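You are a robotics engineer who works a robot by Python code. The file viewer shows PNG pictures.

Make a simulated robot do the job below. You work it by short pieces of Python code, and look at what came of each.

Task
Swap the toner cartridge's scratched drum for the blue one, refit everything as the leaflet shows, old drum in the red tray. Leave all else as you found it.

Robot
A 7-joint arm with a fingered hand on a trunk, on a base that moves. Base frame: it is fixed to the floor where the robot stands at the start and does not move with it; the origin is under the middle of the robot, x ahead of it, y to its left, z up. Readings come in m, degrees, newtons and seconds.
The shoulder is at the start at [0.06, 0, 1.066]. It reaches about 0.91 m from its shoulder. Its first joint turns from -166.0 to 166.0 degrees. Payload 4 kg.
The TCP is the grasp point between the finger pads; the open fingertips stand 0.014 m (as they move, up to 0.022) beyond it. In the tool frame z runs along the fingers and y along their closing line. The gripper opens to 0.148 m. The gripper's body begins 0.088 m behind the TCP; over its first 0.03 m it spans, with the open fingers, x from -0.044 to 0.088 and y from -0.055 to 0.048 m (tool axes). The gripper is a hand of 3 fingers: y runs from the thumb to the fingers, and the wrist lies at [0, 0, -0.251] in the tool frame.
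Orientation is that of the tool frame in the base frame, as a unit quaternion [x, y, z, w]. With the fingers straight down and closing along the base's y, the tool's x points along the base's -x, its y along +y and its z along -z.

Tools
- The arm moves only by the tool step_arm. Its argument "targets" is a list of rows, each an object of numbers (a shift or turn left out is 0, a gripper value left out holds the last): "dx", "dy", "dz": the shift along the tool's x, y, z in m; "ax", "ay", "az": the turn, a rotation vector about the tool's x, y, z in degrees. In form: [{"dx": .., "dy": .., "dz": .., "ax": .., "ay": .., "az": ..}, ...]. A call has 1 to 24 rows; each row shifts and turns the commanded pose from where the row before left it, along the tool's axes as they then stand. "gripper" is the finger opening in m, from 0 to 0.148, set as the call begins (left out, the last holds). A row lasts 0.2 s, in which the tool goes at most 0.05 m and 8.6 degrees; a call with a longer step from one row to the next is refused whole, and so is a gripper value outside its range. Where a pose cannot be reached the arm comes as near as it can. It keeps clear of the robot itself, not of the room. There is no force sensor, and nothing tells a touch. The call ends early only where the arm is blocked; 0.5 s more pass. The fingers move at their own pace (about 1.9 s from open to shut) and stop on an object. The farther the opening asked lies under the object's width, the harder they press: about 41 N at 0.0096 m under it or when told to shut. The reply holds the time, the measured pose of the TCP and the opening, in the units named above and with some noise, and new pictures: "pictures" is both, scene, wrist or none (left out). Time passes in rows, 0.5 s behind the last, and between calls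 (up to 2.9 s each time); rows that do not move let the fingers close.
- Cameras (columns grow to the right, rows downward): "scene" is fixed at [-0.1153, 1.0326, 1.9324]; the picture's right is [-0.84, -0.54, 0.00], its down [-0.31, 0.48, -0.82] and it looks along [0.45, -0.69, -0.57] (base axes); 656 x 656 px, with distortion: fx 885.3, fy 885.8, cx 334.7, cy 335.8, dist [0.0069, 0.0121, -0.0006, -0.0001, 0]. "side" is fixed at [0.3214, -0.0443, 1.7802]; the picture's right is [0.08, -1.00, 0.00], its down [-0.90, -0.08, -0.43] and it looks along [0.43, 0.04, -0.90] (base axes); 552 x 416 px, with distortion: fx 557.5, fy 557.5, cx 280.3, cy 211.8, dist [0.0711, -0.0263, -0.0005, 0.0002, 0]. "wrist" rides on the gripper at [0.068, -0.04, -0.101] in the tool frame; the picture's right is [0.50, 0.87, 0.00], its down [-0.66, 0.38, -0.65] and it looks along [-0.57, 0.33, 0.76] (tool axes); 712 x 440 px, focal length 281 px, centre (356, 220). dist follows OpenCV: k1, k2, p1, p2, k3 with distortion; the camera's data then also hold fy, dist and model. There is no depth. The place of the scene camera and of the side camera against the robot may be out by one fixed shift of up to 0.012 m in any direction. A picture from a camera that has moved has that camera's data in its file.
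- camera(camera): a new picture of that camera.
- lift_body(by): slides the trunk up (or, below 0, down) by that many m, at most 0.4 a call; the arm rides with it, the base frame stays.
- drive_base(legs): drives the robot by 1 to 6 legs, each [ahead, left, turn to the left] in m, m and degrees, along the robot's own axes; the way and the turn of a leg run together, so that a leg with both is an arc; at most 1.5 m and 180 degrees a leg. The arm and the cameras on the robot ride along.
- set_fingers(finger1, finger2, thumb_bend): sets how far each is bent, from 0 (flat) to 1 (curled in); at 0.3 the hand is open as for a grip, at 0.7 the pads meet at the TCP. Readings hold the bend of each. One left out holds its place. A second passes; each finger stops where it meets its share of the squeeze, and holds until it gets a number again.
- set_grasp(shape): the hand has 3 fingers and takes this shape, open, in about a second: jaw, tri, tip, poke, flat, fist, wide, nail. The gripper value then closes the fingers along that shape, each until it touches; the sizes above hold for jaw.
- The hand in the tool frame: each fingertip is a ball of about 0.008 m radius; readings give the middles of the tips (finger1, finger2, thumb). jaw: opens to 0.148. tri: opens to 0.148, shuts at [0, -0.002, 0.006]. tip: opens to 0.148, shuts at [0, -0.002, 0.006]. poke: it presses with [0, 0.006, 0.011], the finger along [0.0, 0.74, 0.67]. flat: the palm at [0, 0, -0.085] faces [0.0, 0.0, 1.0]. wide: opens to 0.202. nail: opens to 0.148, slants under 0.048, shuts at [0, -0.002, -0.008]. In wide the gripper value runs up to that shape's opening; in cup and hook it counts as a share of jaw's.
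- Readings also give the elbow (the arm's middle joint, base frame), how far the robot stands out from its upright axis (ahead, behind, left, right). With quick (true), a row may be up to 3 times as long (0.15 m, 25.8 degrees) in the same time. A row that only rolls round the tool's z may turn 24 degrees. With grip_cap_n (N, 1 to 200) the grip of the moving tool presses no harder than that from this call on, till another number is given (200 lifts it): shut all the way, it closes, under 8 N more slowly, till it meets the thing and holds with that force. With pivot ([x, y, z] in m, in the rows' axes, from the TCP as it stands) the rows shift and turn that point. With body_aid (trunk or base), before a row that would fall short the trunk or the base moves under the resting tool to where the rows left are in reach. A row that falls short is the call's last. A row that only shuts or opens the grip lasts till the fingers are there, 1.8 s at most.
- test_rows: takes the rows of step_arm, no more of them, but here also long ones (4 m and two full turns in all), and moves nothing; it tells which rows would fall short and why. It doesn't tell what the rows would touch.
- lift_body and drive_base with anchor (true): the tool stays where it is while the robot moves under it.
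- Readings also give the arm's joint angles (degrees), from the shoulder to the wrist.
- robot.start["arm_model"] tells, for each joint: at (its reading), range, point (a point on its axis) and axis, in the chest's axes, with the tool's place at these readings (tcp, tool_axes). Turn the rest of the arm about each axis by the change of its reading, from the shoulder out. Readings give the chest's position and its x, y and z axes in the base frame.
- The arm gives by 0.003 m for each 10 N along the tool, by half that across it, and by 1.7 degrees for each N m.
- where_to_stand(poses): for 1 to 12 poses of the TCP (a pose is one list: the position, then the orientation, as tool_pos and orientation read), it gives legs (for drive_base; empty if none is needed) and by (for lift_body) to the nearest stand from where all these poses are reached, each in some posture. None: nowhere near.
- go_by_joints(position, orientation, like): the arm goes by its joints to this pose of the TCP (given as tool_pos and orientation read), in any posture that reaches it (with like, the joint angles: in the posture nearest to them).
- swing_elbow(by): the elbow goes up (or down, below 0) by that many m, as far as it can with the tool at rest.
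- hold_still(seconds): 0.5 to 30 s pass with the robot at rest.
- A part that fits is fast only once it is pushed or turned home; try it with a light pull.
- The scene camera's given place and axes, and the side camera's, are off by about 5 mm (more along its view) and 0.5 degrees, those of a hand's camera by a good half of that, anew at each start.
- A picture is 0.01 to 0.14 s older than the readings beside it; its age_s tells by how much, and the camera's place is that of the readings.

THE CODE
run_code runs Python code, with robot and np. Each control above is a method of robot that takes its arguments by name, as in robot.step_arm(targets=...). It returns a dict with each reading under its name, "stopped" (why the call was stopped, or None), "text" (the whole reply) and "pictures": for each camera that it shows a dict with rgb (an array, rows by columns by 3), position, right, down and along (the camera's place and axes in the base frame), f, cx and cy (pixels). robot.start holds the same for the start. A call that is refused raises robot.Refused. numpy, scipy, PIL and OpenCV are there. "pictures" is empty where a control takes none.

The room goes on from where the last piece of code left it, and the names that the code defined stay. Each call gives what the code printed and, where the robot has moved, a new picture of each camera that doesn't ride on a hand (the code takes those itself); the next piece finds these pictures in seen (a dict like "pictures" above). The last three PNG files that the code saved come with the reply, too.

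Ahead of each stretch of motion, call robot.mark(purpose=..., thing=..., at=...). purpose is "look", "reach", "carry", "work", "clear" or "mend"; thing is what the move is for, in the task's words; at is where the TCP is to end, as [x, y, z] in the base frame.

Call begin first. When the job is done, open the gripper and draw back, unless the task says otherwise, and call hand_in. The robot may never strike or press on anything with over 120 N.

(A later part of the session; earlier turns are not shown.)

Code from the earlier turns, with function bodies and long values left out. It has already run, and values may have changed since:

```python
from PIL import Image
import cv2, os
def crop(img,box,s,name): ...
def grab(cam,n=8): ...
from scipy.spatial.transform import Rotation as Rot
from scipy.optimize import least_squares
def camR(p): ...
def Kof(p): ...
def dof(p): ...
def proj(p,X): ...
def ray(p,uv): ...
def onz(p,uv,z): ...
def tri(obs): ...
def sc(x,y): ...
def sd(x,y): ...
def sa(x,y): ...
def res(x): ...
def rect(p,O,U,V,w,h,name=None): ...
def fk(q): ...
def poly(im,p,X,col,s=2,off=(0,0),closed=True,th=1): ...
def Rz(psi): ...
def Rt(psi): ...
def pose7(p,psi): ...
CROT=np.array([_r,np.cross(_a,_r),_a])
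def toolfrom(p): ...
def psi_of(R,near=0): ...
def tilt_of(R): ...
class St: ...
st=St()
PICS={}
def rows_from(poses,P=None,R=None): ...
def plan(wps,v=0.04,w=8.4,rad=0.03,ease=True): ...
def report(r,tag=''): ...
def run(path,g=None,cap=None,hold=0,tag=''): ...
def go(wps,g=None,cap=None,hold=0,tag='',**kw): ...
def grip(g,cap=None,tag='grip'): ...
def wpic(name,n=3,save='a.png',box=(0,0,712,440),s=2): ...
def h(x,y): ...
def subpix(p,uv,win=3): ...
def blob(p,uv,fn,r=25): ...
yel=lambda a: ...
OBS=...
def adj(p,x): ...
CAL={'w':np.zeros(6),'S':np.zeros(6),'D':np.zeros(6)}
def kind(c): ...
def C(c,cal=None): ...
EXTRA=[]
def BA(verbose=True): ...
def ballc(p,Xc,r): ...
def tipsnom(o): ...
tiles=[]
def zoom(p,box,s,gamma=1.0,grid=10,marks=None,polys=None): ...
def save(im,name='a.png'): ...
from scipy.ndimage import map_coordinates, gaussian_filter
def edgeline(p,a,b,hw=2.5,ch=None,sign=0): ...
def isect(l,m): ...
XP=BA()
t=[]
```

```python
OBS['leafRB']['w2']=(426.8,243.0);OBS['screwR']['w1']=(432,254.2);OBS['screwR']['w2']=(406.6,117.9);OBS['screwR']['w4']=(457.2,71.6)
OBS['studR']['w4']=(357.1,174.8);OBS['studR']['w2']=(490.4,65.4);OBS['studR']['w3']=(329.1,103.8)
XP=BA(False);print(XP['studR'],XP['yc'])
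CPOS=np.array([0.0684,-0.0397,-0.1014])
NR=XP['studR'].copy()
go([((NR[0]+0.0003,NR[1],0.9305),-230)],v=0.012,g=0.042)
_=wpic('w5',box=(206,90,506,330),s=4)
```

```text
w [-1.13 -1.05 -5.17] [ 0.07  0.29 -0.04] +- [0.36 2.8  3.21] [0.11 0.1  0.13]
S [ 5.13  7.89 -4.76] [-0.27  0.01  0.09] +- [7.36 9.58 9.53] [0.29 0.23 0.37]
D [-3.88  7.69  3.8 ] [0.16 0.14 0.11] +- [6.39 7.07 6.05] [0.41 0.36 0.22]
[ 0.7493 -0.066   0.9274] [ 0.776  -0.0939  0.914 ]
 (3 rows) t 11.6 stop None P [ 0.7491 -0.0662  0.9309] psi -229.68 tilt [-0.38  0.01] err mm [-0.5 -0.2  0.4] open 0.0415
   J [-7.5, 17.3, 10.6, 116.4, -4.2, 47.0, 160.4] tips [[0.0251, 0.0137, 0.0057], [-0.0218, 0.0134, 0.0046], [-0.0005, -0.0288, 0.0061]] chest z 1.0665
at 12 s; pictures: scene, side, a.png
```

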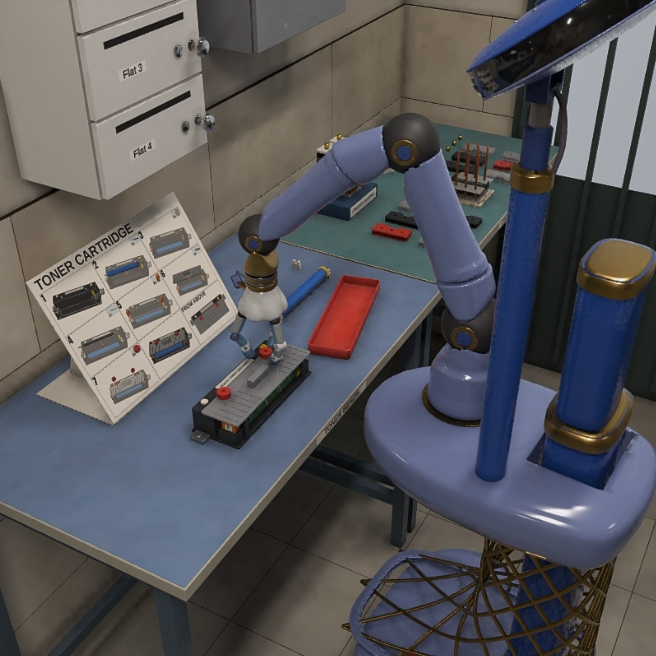

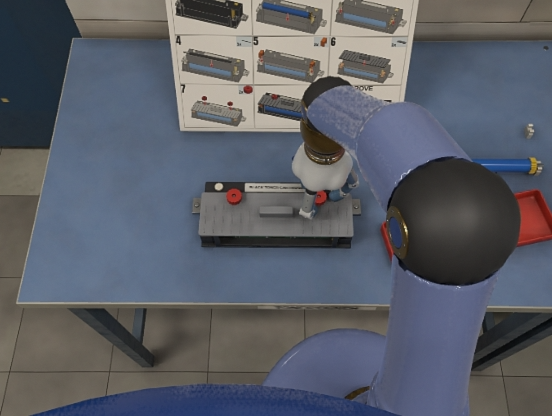

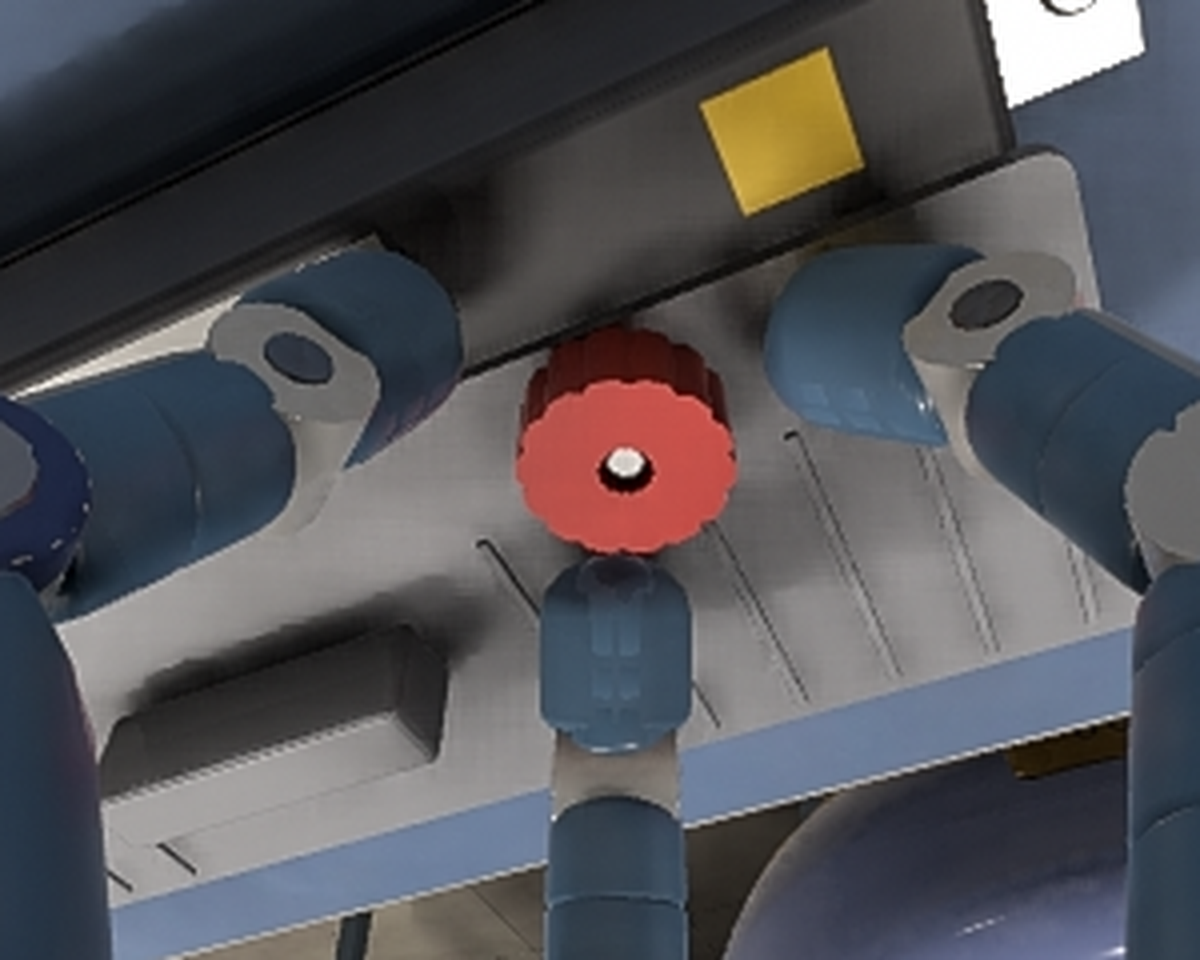

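```python
EXTRA.append(lambda cal,X: np.array([(X['rib1'][2]-0.9185)/0.0003]))
XP=BA(False);print(XP['studR'],XP['yc'])
NR=XP['studR'].copy()
robot.mark(purpose="work",thing="right red nut (unscrew)",at=[NR[0],NR[1],0.933])
run([np.r_[st.P[:2],0.932,st.psi]],g=0.0,hold=3,tag='grip')
_=wpic('n0',save=None)
def roll(dpsi,dz=0,step=22,tag='roll',g=None,pre=0):
    n=int(np.ceil(abs(dpsi)/step));wt=np.ones(n+1);wt[0]=wt[-1]=.5;f=np.cumsum(wt)/wt.sum()
    path=[np.r_[st.P,st.psi]]*pre+[np.r_[st.P+[0,0,dz*a],st.psi+dpsi*a] for a in f]
    return run(path,g=g,tag=tag)
try:
    roll(110,0.0006)
except robot.Refused as e: print('refused',e)
_=wpic('n1',save=None)
save(np.hstack([zoom(PICS[k],(306,150,416,260),7) for k in ('n0','n1')]))
```

```text
w [-1.14 -0.17 -6.18] [ 0.08  0.28 -0.05] +- [0.36 0.73 0.88] [0.11 0.1  0.13]
S [ 5.09  7.27 -4.57] [-0.28  0.01  0.09] +- [7.34 9.21 9.42] [0.28 0.23 0.36]
D [-3.94  7.3   3.13] [0.15 0.13 0.11] +- [6.38 6.87 5.59] [0.4  0.36 0.22]
[ 0.7493 -0.066   0.9288] [ 0.776  -0.0939  0.9155]
grip (4 rows) t 12.9 stop None P [ 0.7498 -0.0659  0.9291] psi -229.70 tilt [-0.36 -0.06] err mm [ 0.3  0.1 -2.9] open 0.0202
   J [-7.4, 17.2, 10.6, 116.4, -4.1, 47.0, 160.4] tips [[0.016, 0.0096, 0.0067], [-0.0146, 0.0093, 0.0047], [0.0011, -0.0172, 0.0043]] chest z 1.0664
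roll (6 rows) t 15.3 stop None P [ 0.7487 -0.0655  0.9308] psi -119.93 tilt [ 0.09 -0.13] err mm [-0.8  0.5 -1.8] open 0.0203
   J [9.4, 18.9, 30.5, 116.8, -13.1, 47.4, 58.8] tips [[0.0141, 0.0076, 0.005], [-0.0165, 0.008, 0.006], [-0.0006, -0.016, 0.0052]] chest z 1.0665
at 15 s; pictures: scene, side, a.png
```

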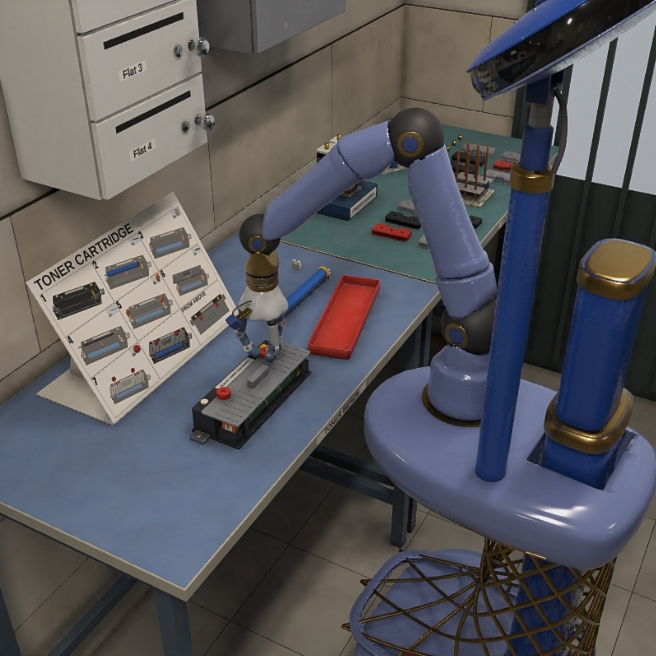

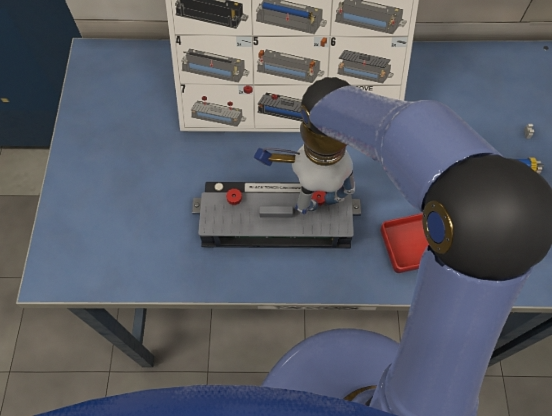

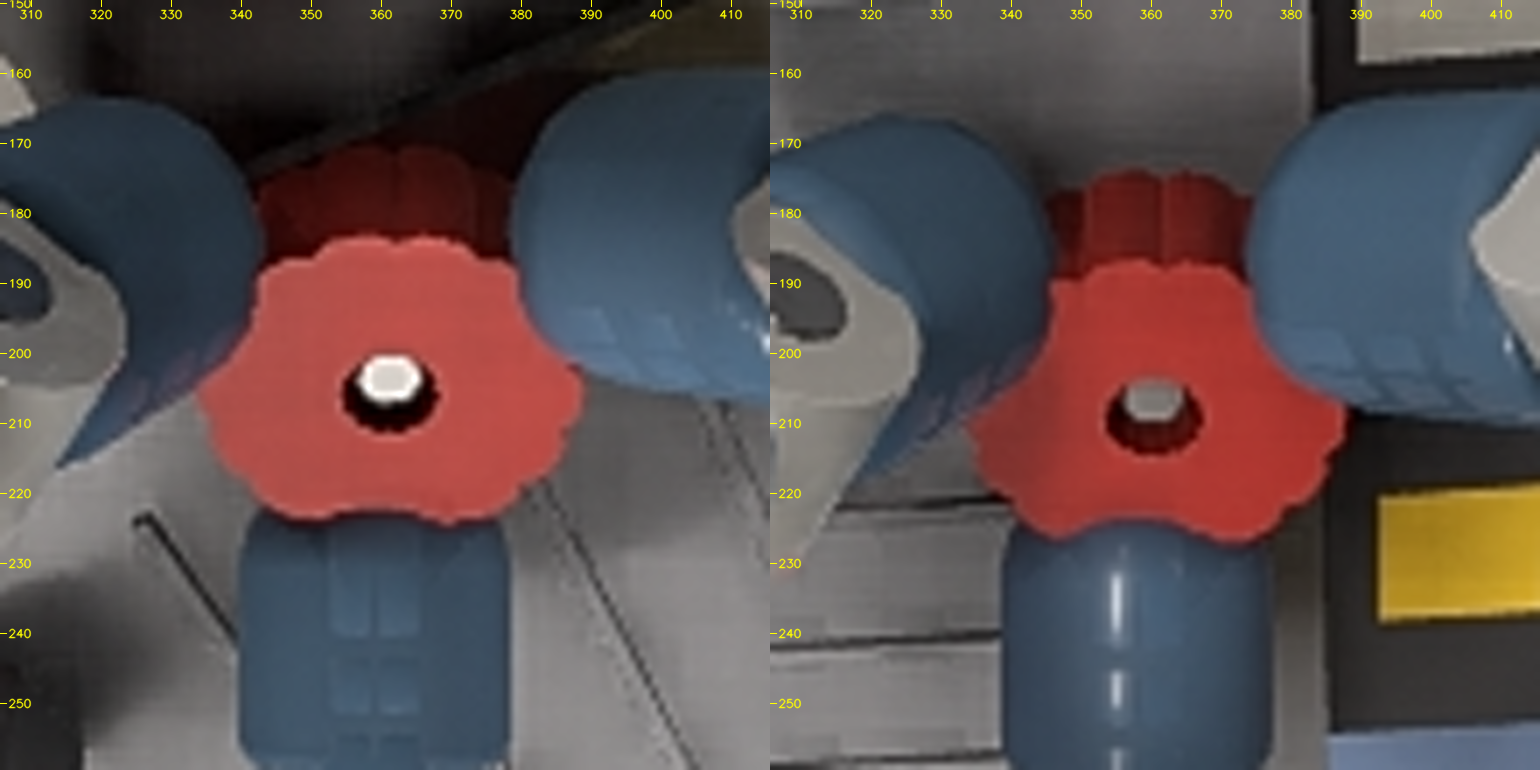

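```python
def onaxis(p,uv,xy):
    o=least_squares(lambda z:proj(p,[xy[0],xy[1],z[0]])[0]-uv,[0.92],x_scale=0.001);return round(o.x[0],4),o.fun.round(1)
def nutfeat(p,near):
    """centre of the red top face's hole, by fitting an ellipse to the non-red spot"""
    x,y=int(near[0]),int(near[1]);r=12;s=8
    a=cv2.resize(p['rgb'][y-r:y+r,x-r:x+r],None,fx=s,fy=s,interpolation=cv2.INTER_CUBIC).astype(float)
    red=a[...,0]-a[...,1];m=(red<0.6*np.percentile(red,80)).astype(np.uint8)
    m=cv2.morphologyEx(m,cv2.MORPH_CLOSE,np.ones((9,9),np.uint8))
    cs,_=cv2.findContours(m,cv2.RETR_EXTERNAL,cv2.CHAIN_APPROX_NONE)
    c=min([c for c in cs if len(c)>60],key=lambda c:np.linalg.norm(c[:,0].mean(0)-r*s))
    e=cv2.fitEllipse(c);return np.array(e[0])/s+[x-r,y-r]+0.5/s-0.5,np.array(e[1])/s
for k,u in (('w4',(357,176)),('w5',(362,206)),('n0',(361,206)),('n1',(360,209))):
    c,ax=nutfeat(PICS[k],u);print(k,c,ax,onaxis(C(k),c,NR))
print(onaxis(C('n0'),(361.2,203.6),NR),onaxis(C('n1'),(360.2,206.5),NR))
crop(PICS['n1']['rgb'],(0,0,712,440),2,'a.png')
```

```text
w4 [357.3075 176.3983] [10.2086 11.3672] (np.float64(0.9305), array([-0.1,  0. ]))
w5 [361.9124 207.1644] [11.0328 13.2329] (np.float64(0.9313), array([-2.2,  0. ]))
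n0 [361.1815 205.6144] [10.9406 12.9973] (np.float64(0.9276), array([-0.5,  0. ]))
n1 [360.0829 208.6841] [10.1068 12.7257] (np.float64(0.9315), array([ 1.2, -0. ]))
(np.float64(0.926), array([-0.5,  0. ])) (np.float64(0.9298), array([ 1., -0.]))
at 15 s; pictures: a.png
```

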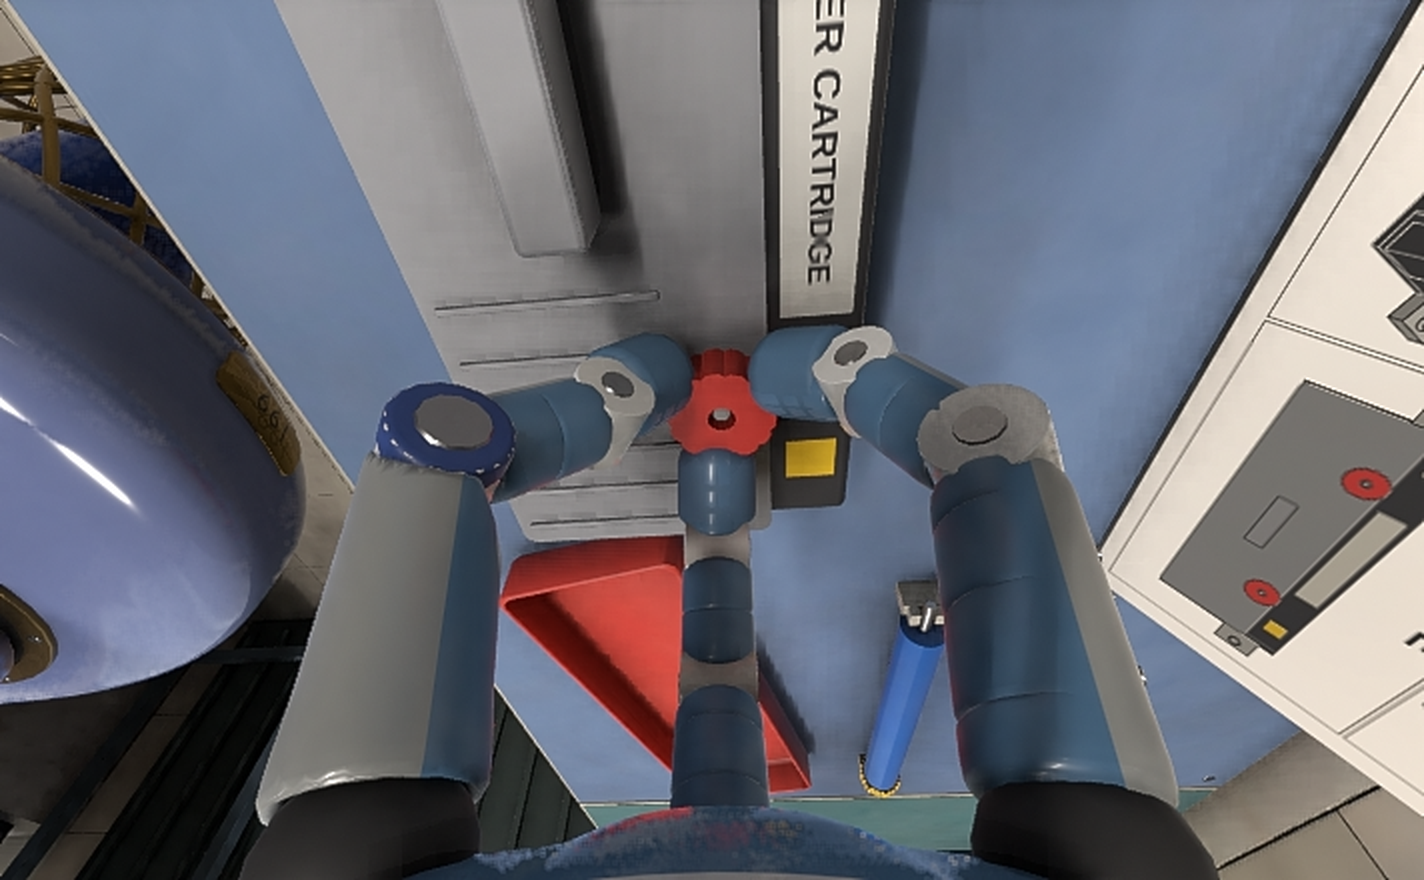

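```python
Js=[[15.9, 0.8, 19.5, 115.9, -0.6, 63.6, -15.8],[3.9, 10.7, 17.9, 112.9, -4.1, 57.2, 76.0],[-6.7, 14.5, 11.1, 114.9, -3.5, 51.3, 159.7],[-7.5, 17.3, 10.6, 116.4, -4.2, 47.0, 160.4],[-7.4, 17.2, 10.6, 116.4, -4.1, 47.0, 160.4],[9.4, 18.9, 30.5, 116.8, -13.1, 47.4, 58.8]]
cp=np.array(st.last['chest position']);ca=np.array(st.last['chest axes']).T;print(cp,ca)
for J,a,k in zip(Js,st.log,['w2','w3','w4','w5','n0','n1']):
    p,R,_=fk(J);Rr=Rot.from_quat(a[1]).as_matrix()
    Rc=a[3].T@CROT
    print(k,'fk',cp+ca@p,tilt_of(ca@R).round(2),'read',a[0],tilt_of(Rr).round(2),'cam',a[2]-Rc@CPOS,tilt_of(Rc).round(2),'pic',toolfrom(PICS[k])[0],PICS[k]['age_s'])
t=[]
for c in ('w5','n0','n1'):
    u=proj(C(c),XP['yc'])[0].astype(int)
    t.append(zoom(PICS[c],(u[0]-30,u[1]-30,u[0]+30,u[1]+30),8,marks=[(proj(C(c),XP[k])[0],(0,255,0)) for k in ('yFR','yFL','yBL','yBR')]))
save(np.hstack(t))
```

```text
[ 0.3148 -0.1783  1.0665] [[ 1.     -0.0033  0.    ]
 [ 0.0033  1.      0.0002]
 [ 0.     -0.0002  1.    ]]
w2 fk [ 0.7195 -0.1576  1.0396] [-0.24 -0.3 ] read [ 0.7191 -0.158   1.0399] [-0.13 -0.19] cam [ 0.7192 -0.1585  1.0402] [-0.07 -0.34] pic [ 0.7192 -0.1585  1.0402] 0.034
w3 fk [ 0.7516 -0.0964  0.9945] [-0.19 -0.24] read [ 0.7522 -0.0979  0.9953] [-0.16 -0.28] cam [ 0.7523 -0.0973  0.9957] [-0.14 -0.34] pic [ 0.7523 -0.0973  0.9957] 0.029
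w4 fk [ 0.7489 -0.0663  0.9573] [-0.39 -0.1 ] read [ 0.7483 -0.0667  0.9574] [-0.41 -0.06] cam [ 0.7489 -0.0673  0.9574] [-0.42 -0.06] pic [ 0.7489 -0.0673  0.9574] 0.042
w5 fk [ 0.7498 -0.0641  0.9312] [-0.36 -0.06] read [ 0.751  -0.0657  0.9298] [-0.41 -0.06] cam [ 0.7491 -0.0662  0.9309] [-0.38  0.01] pic [ 0.7491 -0.0662  0.9309] 0.023
n0 fk [ 0.7501 -0.0644  0.9319] [-0.28  0.02] read [ 0.7492 -0.0653  0.9306] [-0.36  0.04] cam [ 0.7498 -0.0659  0.9291] [-0.36 -0.06] pic [ 0.7498 -0.0659  0.9291] 0.054
n1 fk [ 0.7497 -0.0637  0.9319] [ 0.15 -0.11] read [ 0.7487 -0.0643  0.9309] [ 0.06 -0.1 ] cam [ 0.7487 -0.0655  0.9308] [ 0.09 -0.13] pic [ 0.7487 -0.0655  0.9308] 0.033
at 15 s; pictures: a.png
```

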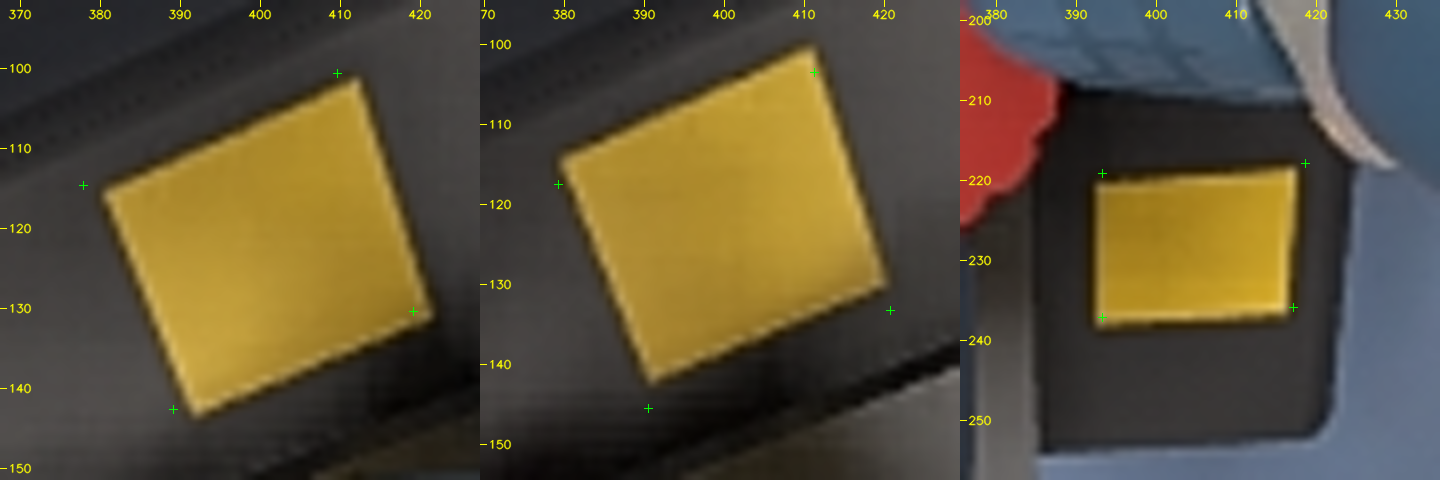

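```python
def report(r,tag=''):
    p=robot.camera(camera='wrist')['pictures']['wrist']; P1,R1=toolfrom(p)
    R2=Rot.from_quat(r['orientation']).as_matrix();P2=np.array(r['tool_pos'])
    P=(P1+P2)/2;R=Rot.from_matrix([R1,R2]).mean().as_matrix()
    st.chest.append(r['chest position']);cp=np.array(r['chest position']);cp[:2]=np.mean(st.chest,0)[:2]
    if abs(cp[2]-np.median(np.array(st.chest)[-6:,2]))<0.0012: cp[2]=np.median(np.array(st.chest)[-6:,2])
    st.cax.append(r['chest axes']);ca=np.mean(st.cax,0).T
    pf,Rf,_=fk(r['joint angles']);pf=cp+ca@pf
    st.M,st.MR,st.last,st.pic,st.F=P,R,r,p,pf
    st.log.append((P2,np.array(r['orientation']),p['position'],camR(p),np.array(r['joint angles']),st.P.copy(),st.psi,pf))
    print(tag,'t',r['t'],'stop',r['stopped'],'P',P,'psi %.2f'%psi_of(R,st.psi),'tilt',tilt_of(R).round(2),'err mm',((P-st.P)*1000).round(1),'fk err',((pf-st.P)*1000).round(1),'open',r['opening'])
    print('   J',r['joint angles'],'tips',r['fingertips'],'chest z',r['chest position'][2])
    if r['stopped']: print(r['text'])
    return p
st.chest=[[0.3153,-0.1787,1.0668],[0.3148,-0.1783,1.0665]];st.cax=[[[1.0, 0.0031, -0.0002], [-0.0031, 1.0, 0.0], [0.0002, 0.0, 1.0]],st.last['chest axes']]
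def setpose(q,P,R):
    q['P'],q['R']=P,R;q['position']=P+R@CPOS;q['right'],q['down'],q['along']=CROT@R.T
def wpic(name,n=3,save='a.png',box=(0,0,712,440),s=2):
    q=grab('wrist',n);q.pop('r');setpose(q,st.M,st.MR);q['P0'],q['R0']=st.M,st.MR
    q['tips']=np.array(st.last['fingertips']);q['opening']=st.last['opening'];q['cmd']=np.r_[st.P,st.psi];q['F']=st.F
    PICS[name]=q
    if save: crop(q['rgb'],box,s,save)
    return q
for a,k in zip(st.log,['w2','w3','w4','w5','n0','n1']):
    q=PICS[k];P1,R1=toolfrom(q);R=Rot.from_matrix([R1,Rot.from_quat(a[1]).as_matrix()]).mean().as_matrix();setpose(q,(P1+a[0])/2,R);q['P0'],q['R0']=q['P'],q['R']
for k in ('w0','w1'): q=PICS[k];q['P0'],q['R0']=toolfrom(q);setpose(q,q['P0'],q['R0'])
roll(215,0.0015)
_=wpic('n2')
save(np.hstack([zoom(PICS[k],(306,150,416,260),7) for k in ('n1','n2')]),'b.png')
```

```text
roll (11 rows) t 18.0 stop None P [ 0.7503 -0.0671  0.9315] psi 94.92 tilt [-0.01 -0.14] err mm [ 0.7 -1.  -2.6] fk err [ 1.5 -0.1 -1.6] open 0.0199
   J [41.8, 42.2, 77.5, 116.6, -47.9, 62.6, -126.2] tips [[0.0141, 0.0076, 0.005], [-0.0151, 0.0088, 0.0048], [0.0002, -0.0145, 0.0047]] chest z 1.0666
at 18 s; pictures: scene, side, a.png, b.png
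```

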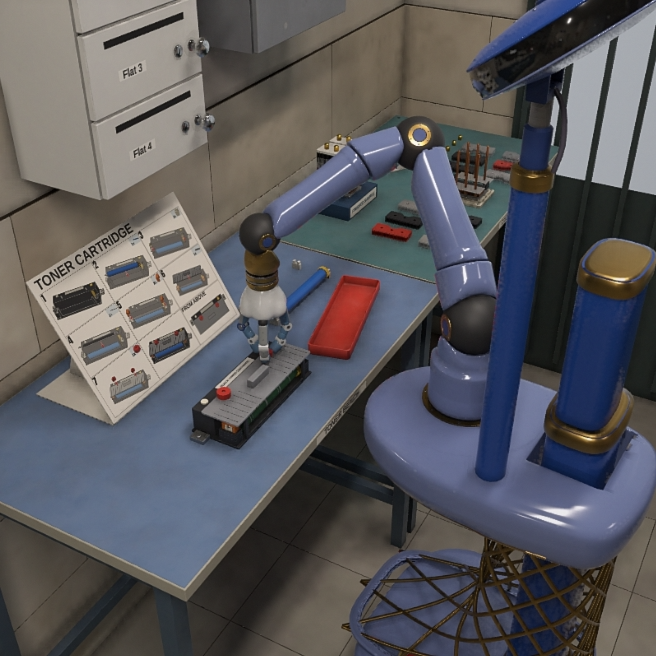

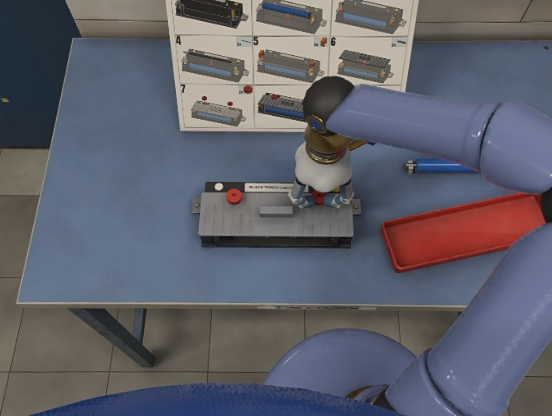

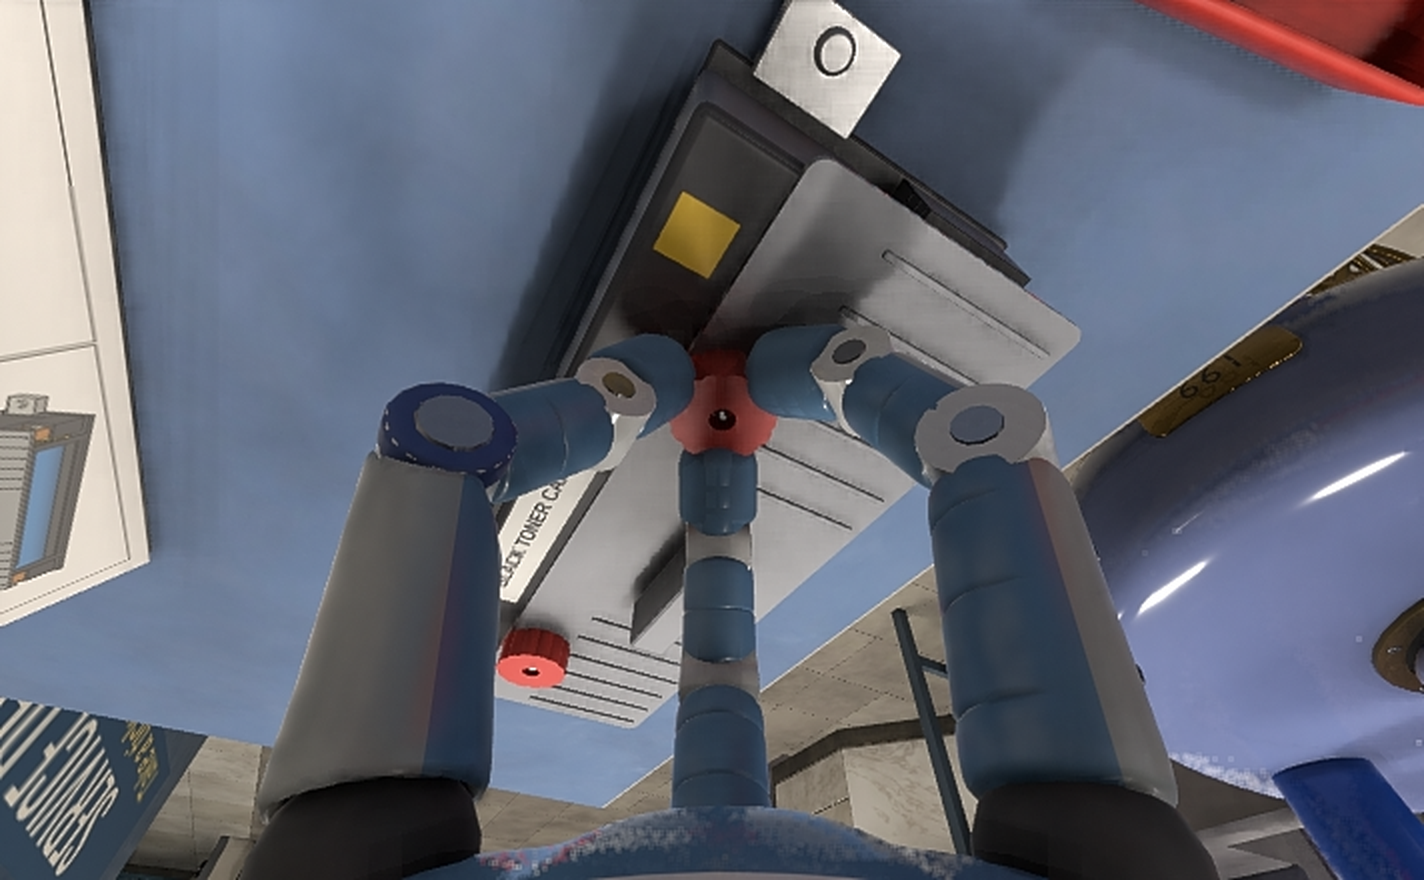

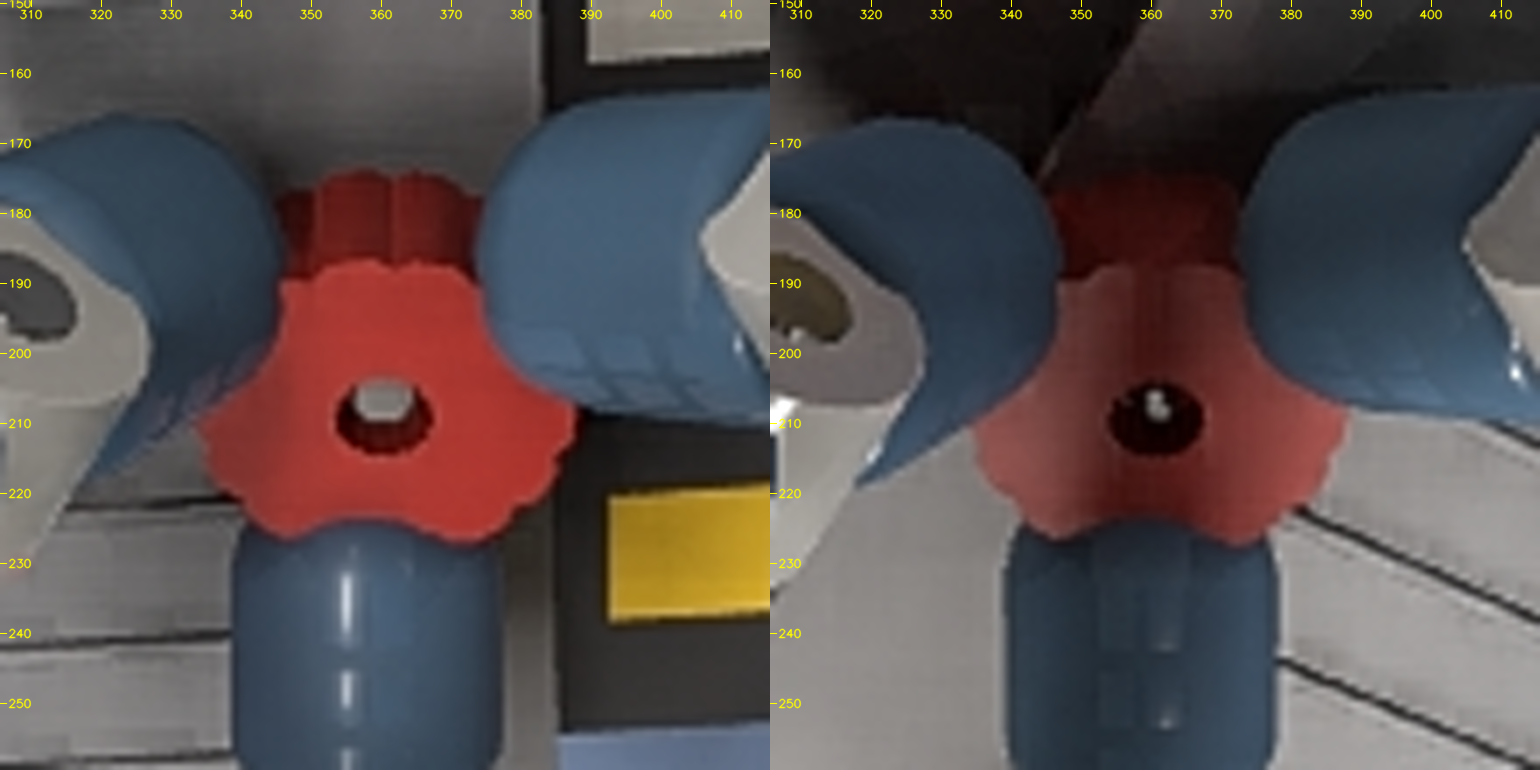

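```python
YK=['yFR','yFL','yBL','yBR']
def addyellow(c,search=6):
    p=C(c);Q=proj(p,[XP[k] for k in YK]);m=Q.mean(0)
    b=np.array(blob(p,m,yel,int(np.abs(Q-m).max()+search)));Q=Q+(b-m)
    for it in range(2):
        Ls=[edgeline(p,Q[i],Q[(i+1)%4],2,lambda g:g[...,0]) for i in range(4)]
        Q=[isect(Ls[i-1],Ls[i]) for i in range(4)]
    for k,q in zip(YK,Q): OBS[k][c]=q
for c in ('w5','n0','n1','n2'): addyellow(c)
def addpt(k,c,uv,sub=True): OBS.setdefault(k,{})[c]=subpix(PICS[c],uv) if sub else uv
addpt('labF','n1',h(780,319));addpt('labB','n1',h(854,313))
addpt('screwR','n2',h(835,52),False)
addpt('leafRB','n1',h(1098,560));addpt('leafLB','n2',h(150,562));addpt('leafLB','S',sa(443,1100),False);addpt('leafLB','D',sd(38,84),False)
addpt('rib1','n1',h(658,296),False);addpt('rib1','w5',(325.8,225.3),False);addpt('rib1','n0',(326,223.3),False)
def picpose(c,d):
    q=dict(PICS[c]);setpose(q,q['P0']+d[:3],Rot.from_rotvec(d[3:]).as_matrix()@q['R0']);return q
def pj(p,X):
    if 'dist' in p: return proj(p,X)
    Xc=(np.atleast_2d(X)-p['position'])@np.array([p['right'],p['down'],p['along']]).T
    return Xc[:,:2]/Xc[:,2:]*p['f']+[p['cx'],p['cy']]
def BA(verbose=True):
    names=[k for k in OBS if len(OBS[k])>1];X0=np.array([tri([(C(c),u) for c,u in OBS[k].items()])[0] for k in names])
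    cs=sorted({c for k in names for c in OBS[k]});wc=[c for c in cs if kind(c)=='w'];nw=len(wc)
    idx={c:[i for i,k in enumerate(names) if c in OBS[k]] for c in cs};U={c:np.array([OBS[names[i]][c] for i in idx[c]]) for c in cs}
    SG={c:np.array([[0.25 if (names[i] in YK and kind(c)=='w') else 0.6] for i in idx[c]]) for c in cs}
    def f(x):
        cal={'w':x[:6],'S':x[6:12],'D':x[12:18]};d=x[18:18+6*nw].reshape(-1,6);X=x[18+6*nw:].reshape(-1,3)
        out=[x[:3]/[0.003,0.003,0.005],x[3:6]/0.005,x[6:9]/0.01,x[9:12]/0.009,x[12:15]/0.01,x[15:18]/0.009,(d/np.r_[[0.0005]*3,[0.0009]*3]).ravel()]
        for c in cs:
            p=adj(picpose(c,d[wc.index(c)]) if c in wc else PICS[c],cal[kind(c)])
            out.append(((pj(p,X[idx[c]])-U[c])/SG[c]).ravel())
        p=C('w4',cal);out.append((pj(p,p['P']+p['R']@np.array([-0.0286,0.0165,0.006]))[0][:1]-359.0)/0.6)
        for e in EXTRA: out.append(e(cal,dict(zip(names,X))))
        return np.concatenate(out)
    o=least_squares(f,np.r_[CAL['w'],CAL['S'],CAL['D'],np.zeros(6*nw),X0.ravel()],loss='soft_l1',x_scale=0.003,max_nfev=25)
    x=o.x;CAL.update({'w':x[:6],'S':x[6:12],'D':x[12:18]})
    cov=np.linalg.inv(o.jac.T@o.jac);sd_=np.sqrt(np.diag(cov))
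    for i,k in enumerate('wSD'): print(k,(CAL[k][:3]*1000).round(2),np.degrees(CAL[k][3:]).round(2),'+-',(sd_[6*i:6*i+3]*1000).round(2),np.degrees(sd_[6*i+3:6*i+6]).round(2))
    for i,c in enumerate(wc):
        d=x[18+6*i:24+6*i];PICS[c].update(picpose(c,d))
        if verbose: print(c,PICS[c]['P'],(d[:3]*1000).round(1),np.degrees(d[3:]).round(2))
    X=dict(zip(names,x[18+6*nw:].reshape(-1,3)))
    if verbose:
        for i,k in enumerate(names): print(k,X[k],{c:tuple((proj(C(c),X[k])[0]-u).round(1).tolist()) for c,u in OBS[k].items()})
    return X
XP=BA();NR=XP['studR'].copy()
for k,u in (('w3',(329,104)),('w4',(357,176)),('w5',(362,206)),('n0',(361,206)),('n1',(360,209)),('n2',(360,209))):
    c,ax=nutfeat(PICS[k],u);print(k,c,ax,onaxis(C(k),c,NR))
save(np.hstack([zoom(PICS[k],(346,194,376,224),16,0.5,grid=5) for k in ('n0','n1','n2')]),'b.png')
```

```text
w [-0.69 -0.   -5.42] [0.   0.37 0.04] +- [0.47 0.61 0.88] [0.12 0.13 0.15]
S [ 5.81  3.   -3.19] [-0.13  0.03  0.33] +- [7.17 7.9  8.97] [0.25 0.23 0.31]
D [-3.86  5.95  3.7 ] [0.27 0.14 0.22] +- [5.87 6.27 4.9 ] [0.36 0.33 0.2 ]
n0 [ 0.7494 -0.0656  0.9313] [-0.1  0.   1.4] [ 0.  0. -0.]
n1 [ 0.7488 -0.0649  0.9307] [ 0.1  0.  -0.2] [-0.01 -0.   -0.04]
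n2 [ 0.7505 -0.0675  0.9316] [ 0.2 -0.4  0.1] [-0.  0. -0.]
w0 [ 0.2667 -0.2133  1.0998] [-0.1  0.1 -0.1] [0.   0.01 0.01]
w1 [ 0.5827 -0.3925  1.1006] [0.2 0.  0.2] [ 0.01 -0.02 -0.  ]
w2 [ 0.7192 -0.1585  1.04  ] [ 0.  -0.2 -0.1] [ 0.    0.01 -0.01]
w3 [ 0.752  -0.0973  0.9953] [-0.3  0.3 -0.2] [0.01 0.   0.02]
w4 [ 0.7489 -0.0674  0.9572] [ 0.3 -0.4 -0.2] [ 0.   -0.    0.02]
w5 [ 0.7497 -0.0653  0.9303] [-0.4  0.7 -0. ] [ 0. -0.  0.]
yFR [ 0.769  -0.1017  0.9145] {'w2': (0.0, 0.0), 'w3': (-0.1, -0.1), 'w4': (-0.0, -0.0), 'w5': (-0.1, -0.0), 'n0': (0.1, -0.0), 'n1': (0.0, 0.1), 'n2': (0.0, 0.0)}
yFL [ 0.7679 -0.0875  0.9145] {'w2': (0.0, 0.1), 'w3': (0.1, 0.0), 'w4': (0.1, -0.0), 'w5': (-0.0, 0.1), 'n0': (-0.0, 0.0), 'n1': (-0.0, -0.2), 'n2': (0.0, -0.0)}
yBL [ 0.7821 -0.0863  0.9145] {'w2': (-0.1, 0.1), 'w3': (-0.1, 0.0), 'w4': (-0.1, -0.0), 'w5': (-0.1, -0.1), 'n0': (-0.1, -0.1), 'n1': (-0.3, 0.3), 'n2': (0.0, 0.0)}
yBR [ 0.7832 -0.1005  0.9147] {'w2': (0.0, -0.0), 'w3': (-0.1, 0.1), 'w4': (0.0, -0.0), 'w5': (0.1, 0.1), 'n0': (0.1, 0.0), 'n1': (0.1, -0.2), 'n2': (-0.2, -0.1)}
labF [ 0.7633 -0.048   0.9147] {'w2': (0.0, -0.5), 'w3': (0.0, 0.1), 'w4': (0.2, -0.0), 'n1': (0.3, 0.0)}
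labB [ 0.7805 -0.0465  0.9146] {'w2': (-0.1, -0.4), 'w3': (-0.0, 0.0), 'w4': (0.3, 0.1), 'n1': (0.6, -0.0)}
leafRB [ 0.9349 -0.2149  0.8649] {'w2': (-0.1, -0.5), 'w3': (0.2, -2.1), 'S': (0.1, 0.1), 'D': (0.0, -0.8), 'n1': (-4.1, 4.6)}
yc [ 0.7757 -0.094   0.915 ] {'w1': (0.2, -0.4), 'w2': (0.3, 0.4), 'w3': (0.2, 0.1), 'w4': (-0.0, 0.0), 'w0': (0.4, -0.2), 'S': (0.4, 0.1), 'D': (-0.2, 0.2)}
studR [ 0.7491 -0.0662  0.9286] {'w2': (-0.0, 0.0), 'w3': (0.1, -0.2), 'w4': (0.1, 0.1)}
screwR [ 0.7648 -0.137   0.8726] {'w1': (0.0, 0.7), 'w2': (-0.1, -0.1), 'w4': (-0.3, -0.6), 'D': (0.3, 0.0), 'n2': (0.4, 0.1)}
white [0.7602 0.1071 0.918 ] {'w4': (0.0, 0.0), 'S': (0.0, 0.1), 'D': (-0.0, -0.2)}
rib1 [ 0.7347 -0.0402  0.9185] {'w3': (0.5, -0.2), 'w4': (0.3, 0.2), 'n1': (0.1, -0.3), 'w5': (0.4, -0.1), 'n0': (-0.2, 0.6)}
axleL [ 0.8528 -0.2233  0.8818] {'w2': (-0.5, -0.6), 'S': (-0.5, -0.1), 'D': (-0.1, 0.1), 'w1': (-0.4, 1.2)}
nutL [0.7384 0.0768 0.9306] {'S': (0.2, 0.1), 'D': (-0.0, -0.2)}
screwL [0.7421 0.1488 0.8738] {'S': (-0.2, -0.1), 'D': (0.0, 0.2)}
covFL [0.6666 0.1274 0.9171] {'S': (-0.1, -0.1), 'D': (0.0, 0.1)}
covFR [ 0.6891 -0.1297  0.9134] {'S': (0.1, 0.1), 'D': (-0.0, -0.1)}
covBL [0.7443 0.1342 0.9194] {'S': (-0.1, -0.1), 'D': (0.0, 0.1)}
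baseFL [0.6649 0.1299 0.8677] {'S': (0.1, 0.0), 'D': (-0.0, -0.1)}
trayFL [ 0.6434 -0.2044  0.89  ] {'S': (0.0, 0.0), 'D': (-0.0, -0.0)}
trayBL [ 0.7283 -0.1812  0.8875] {'S': (0.2, 0.1), 'D': (-0.0, -0.1)}
trayBR [ 0.8196 -0.4536  0.8844] {'S': (0.1, 0.0), 'D': (-0.0, -0.1)}
rest2L [ 0.9311 -0.224   0.8855] {'S': (-0.2, -0.1), 'D': (0.0, 0.2)}
rest2R [ 0.9511 -0.4523  0.8844] {'S': (-0.3, -0.2), 'D': (0.0, 0.3)}
leafLB [0.8984 0.2068 0.8682] {'n2': (-0.1, 0.0), 'S': (0.1, 0.1), 'D': (-0.0, 0.1)}
w3 [328.8867 104.4987] [10.5556 10.9927] (np.float64(0.9302), array([0.1, 0. ]))
w4 [357.3075 176.3983] [10.2086 11.3672] (np.float64(0.9301), array([-0.1,  0. ]))
w5 [361.9124 207.1644] [11.0328 13.2329] (np.float64(0.9303), array([-0.,  0.]))
n0 [361.1815 205.6144] [10.9406 12.9973] (np.float64(0.9302), array([-0.,  0.]))
n1 [360.0829 208.6841] [10.1068 12.7257] (np.float64(0.9304), array([ 0.1, -0. ]))
n2 [360.4716 209.3179] [10.2984 12.3481] (np.float64(0.9312), array([ 0.1, -0. ]))
at 18 s; pictures: b.png
```

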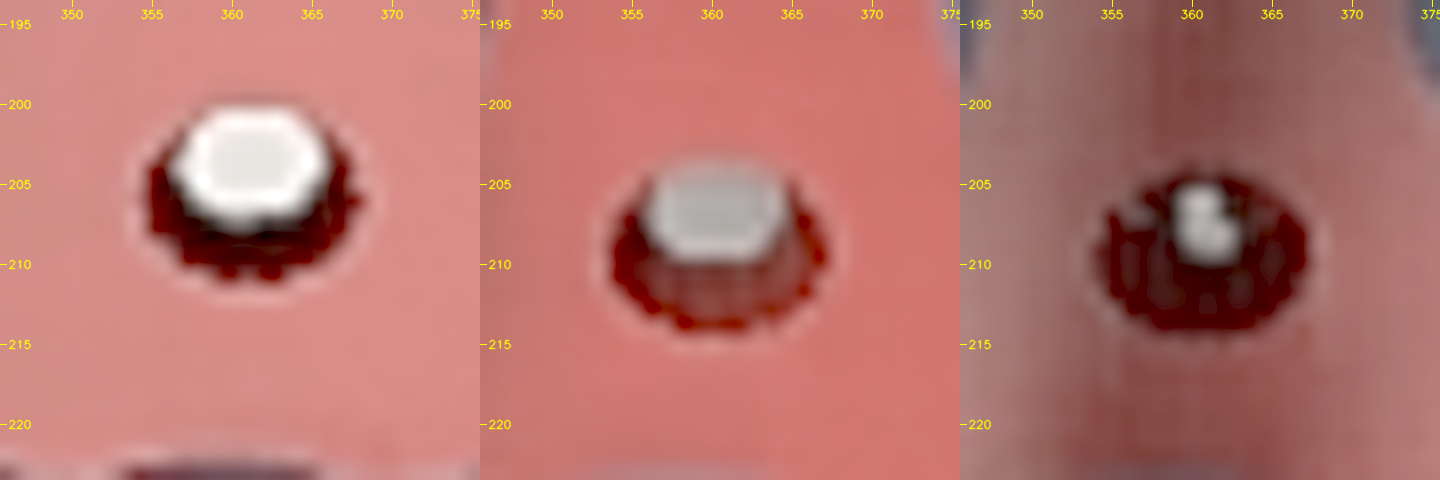

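```python
del OBS['leafRB']['n1']
def locate(c,verbose=True):
    """refine the picture's pose (translation) on the yellow square"""
    addyellow(c);U=np.array([OBS[k][c] for k in YK]);X=np.array([XP[k] for k in YK])
    f=lambda d:np.r_[((pj(adj(picpose(c,d),CAL['w']),X)-U)/0.15).ravel(),d/np.r_[[0.0006]*3,[0.0009]*3]]
    o=least_squares(f,np.zeros(6),x_scale=0.001);PICS[c].update(picpose(c,o.x))
    for k in YK: del OBS[k][c]
    if verbose: print('  located',c,PICS[c]['P'],(o.x[:3]*1000).round(1),'res',np.abs(o.fun[:8]*.15).max().round(2))
    return PICS[c]['P']
def nutz(c,N,loc=locate):
    loc(c);cc,ax=nutfeat(PICS[c],(360,208));z=onaxis(C(c),cc,N);print('  nut',cc,z);return z[0]
def roll(dpsi,dz=0,step=23.5,tag='roll',g=None,pre=0,dxy=(0,0),cap=None):
    n=int(np.ceil(abs(dpsi)/step));wt=np.ones(n+1);wt[0]=wt[-1]=.5;f=np.cumsum(wt)/wt.sum()
    path=[np.r_[st.P,st.psi]]*pre+[np.r_[st.P+np.r_[dxy,dz]*a,st.psi+dpsi*a] for a in f]
    return run(path,g=g,tag=tag,cap=cap)
roll(-235-st.psi,0.9325-st.P[2],g=0.036,pre=1,tag='back')
roll(355,0.003,g=0.0,pre=1,tag='turn')
_=wpic('n3');nutz('n3',NR)
save(np.hstack([zoom(PICS[k],(306,150,416,260),7,0.7) for k in ('n2','n3')]),'b.png')
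```

```text
back (17 rows) t 22.7 stop None P [ 0.7499 -0.0661  0.9328] psi -235.39 tilt [ 0.08 -0.12] err mm [ 0.3 -0.1  0.3] fk err [ 0.4  2.1 -0.8] open 0.0362
   J [-8.4, 17.0, 9.7, 116.7, -4.0, 46.6, 165.9] tips [[0.0219, 0.0125, 0.0053], [-0.0219, 0.0131, 0.006], [-0.0003, -0.026, 0.0064]] chest z 1.0672
turn (18 rows) t 27.5 stop None P [ 0.7494 -0.0674  0.9331] psi 120.10 tilt [-0.08 -0.27] err mm [-0.2 -1.4 -2.4] fk err [ 0.7  0.5 -2.9] open 0.0201
   J [42.9, 46.9, 81.5, 116.6, -52.2, 66.5, -147.7] tips [[0.0141, 0.0087, 0.0049], [-0.0138, 0.0096, 0.0035], [0.0001, -0.0164, 0.0049]] chest z 1.0672
  located n3 [ 0.7494 -0.0669  0.9328] [ 0.1  0.6 -0.3] res 0.1
  nut [358.9196 207.1368] (np.float64(0.9323), array([-0.,  0.]))
at 28 s; pictures: scene, side, a.png, b.png
```

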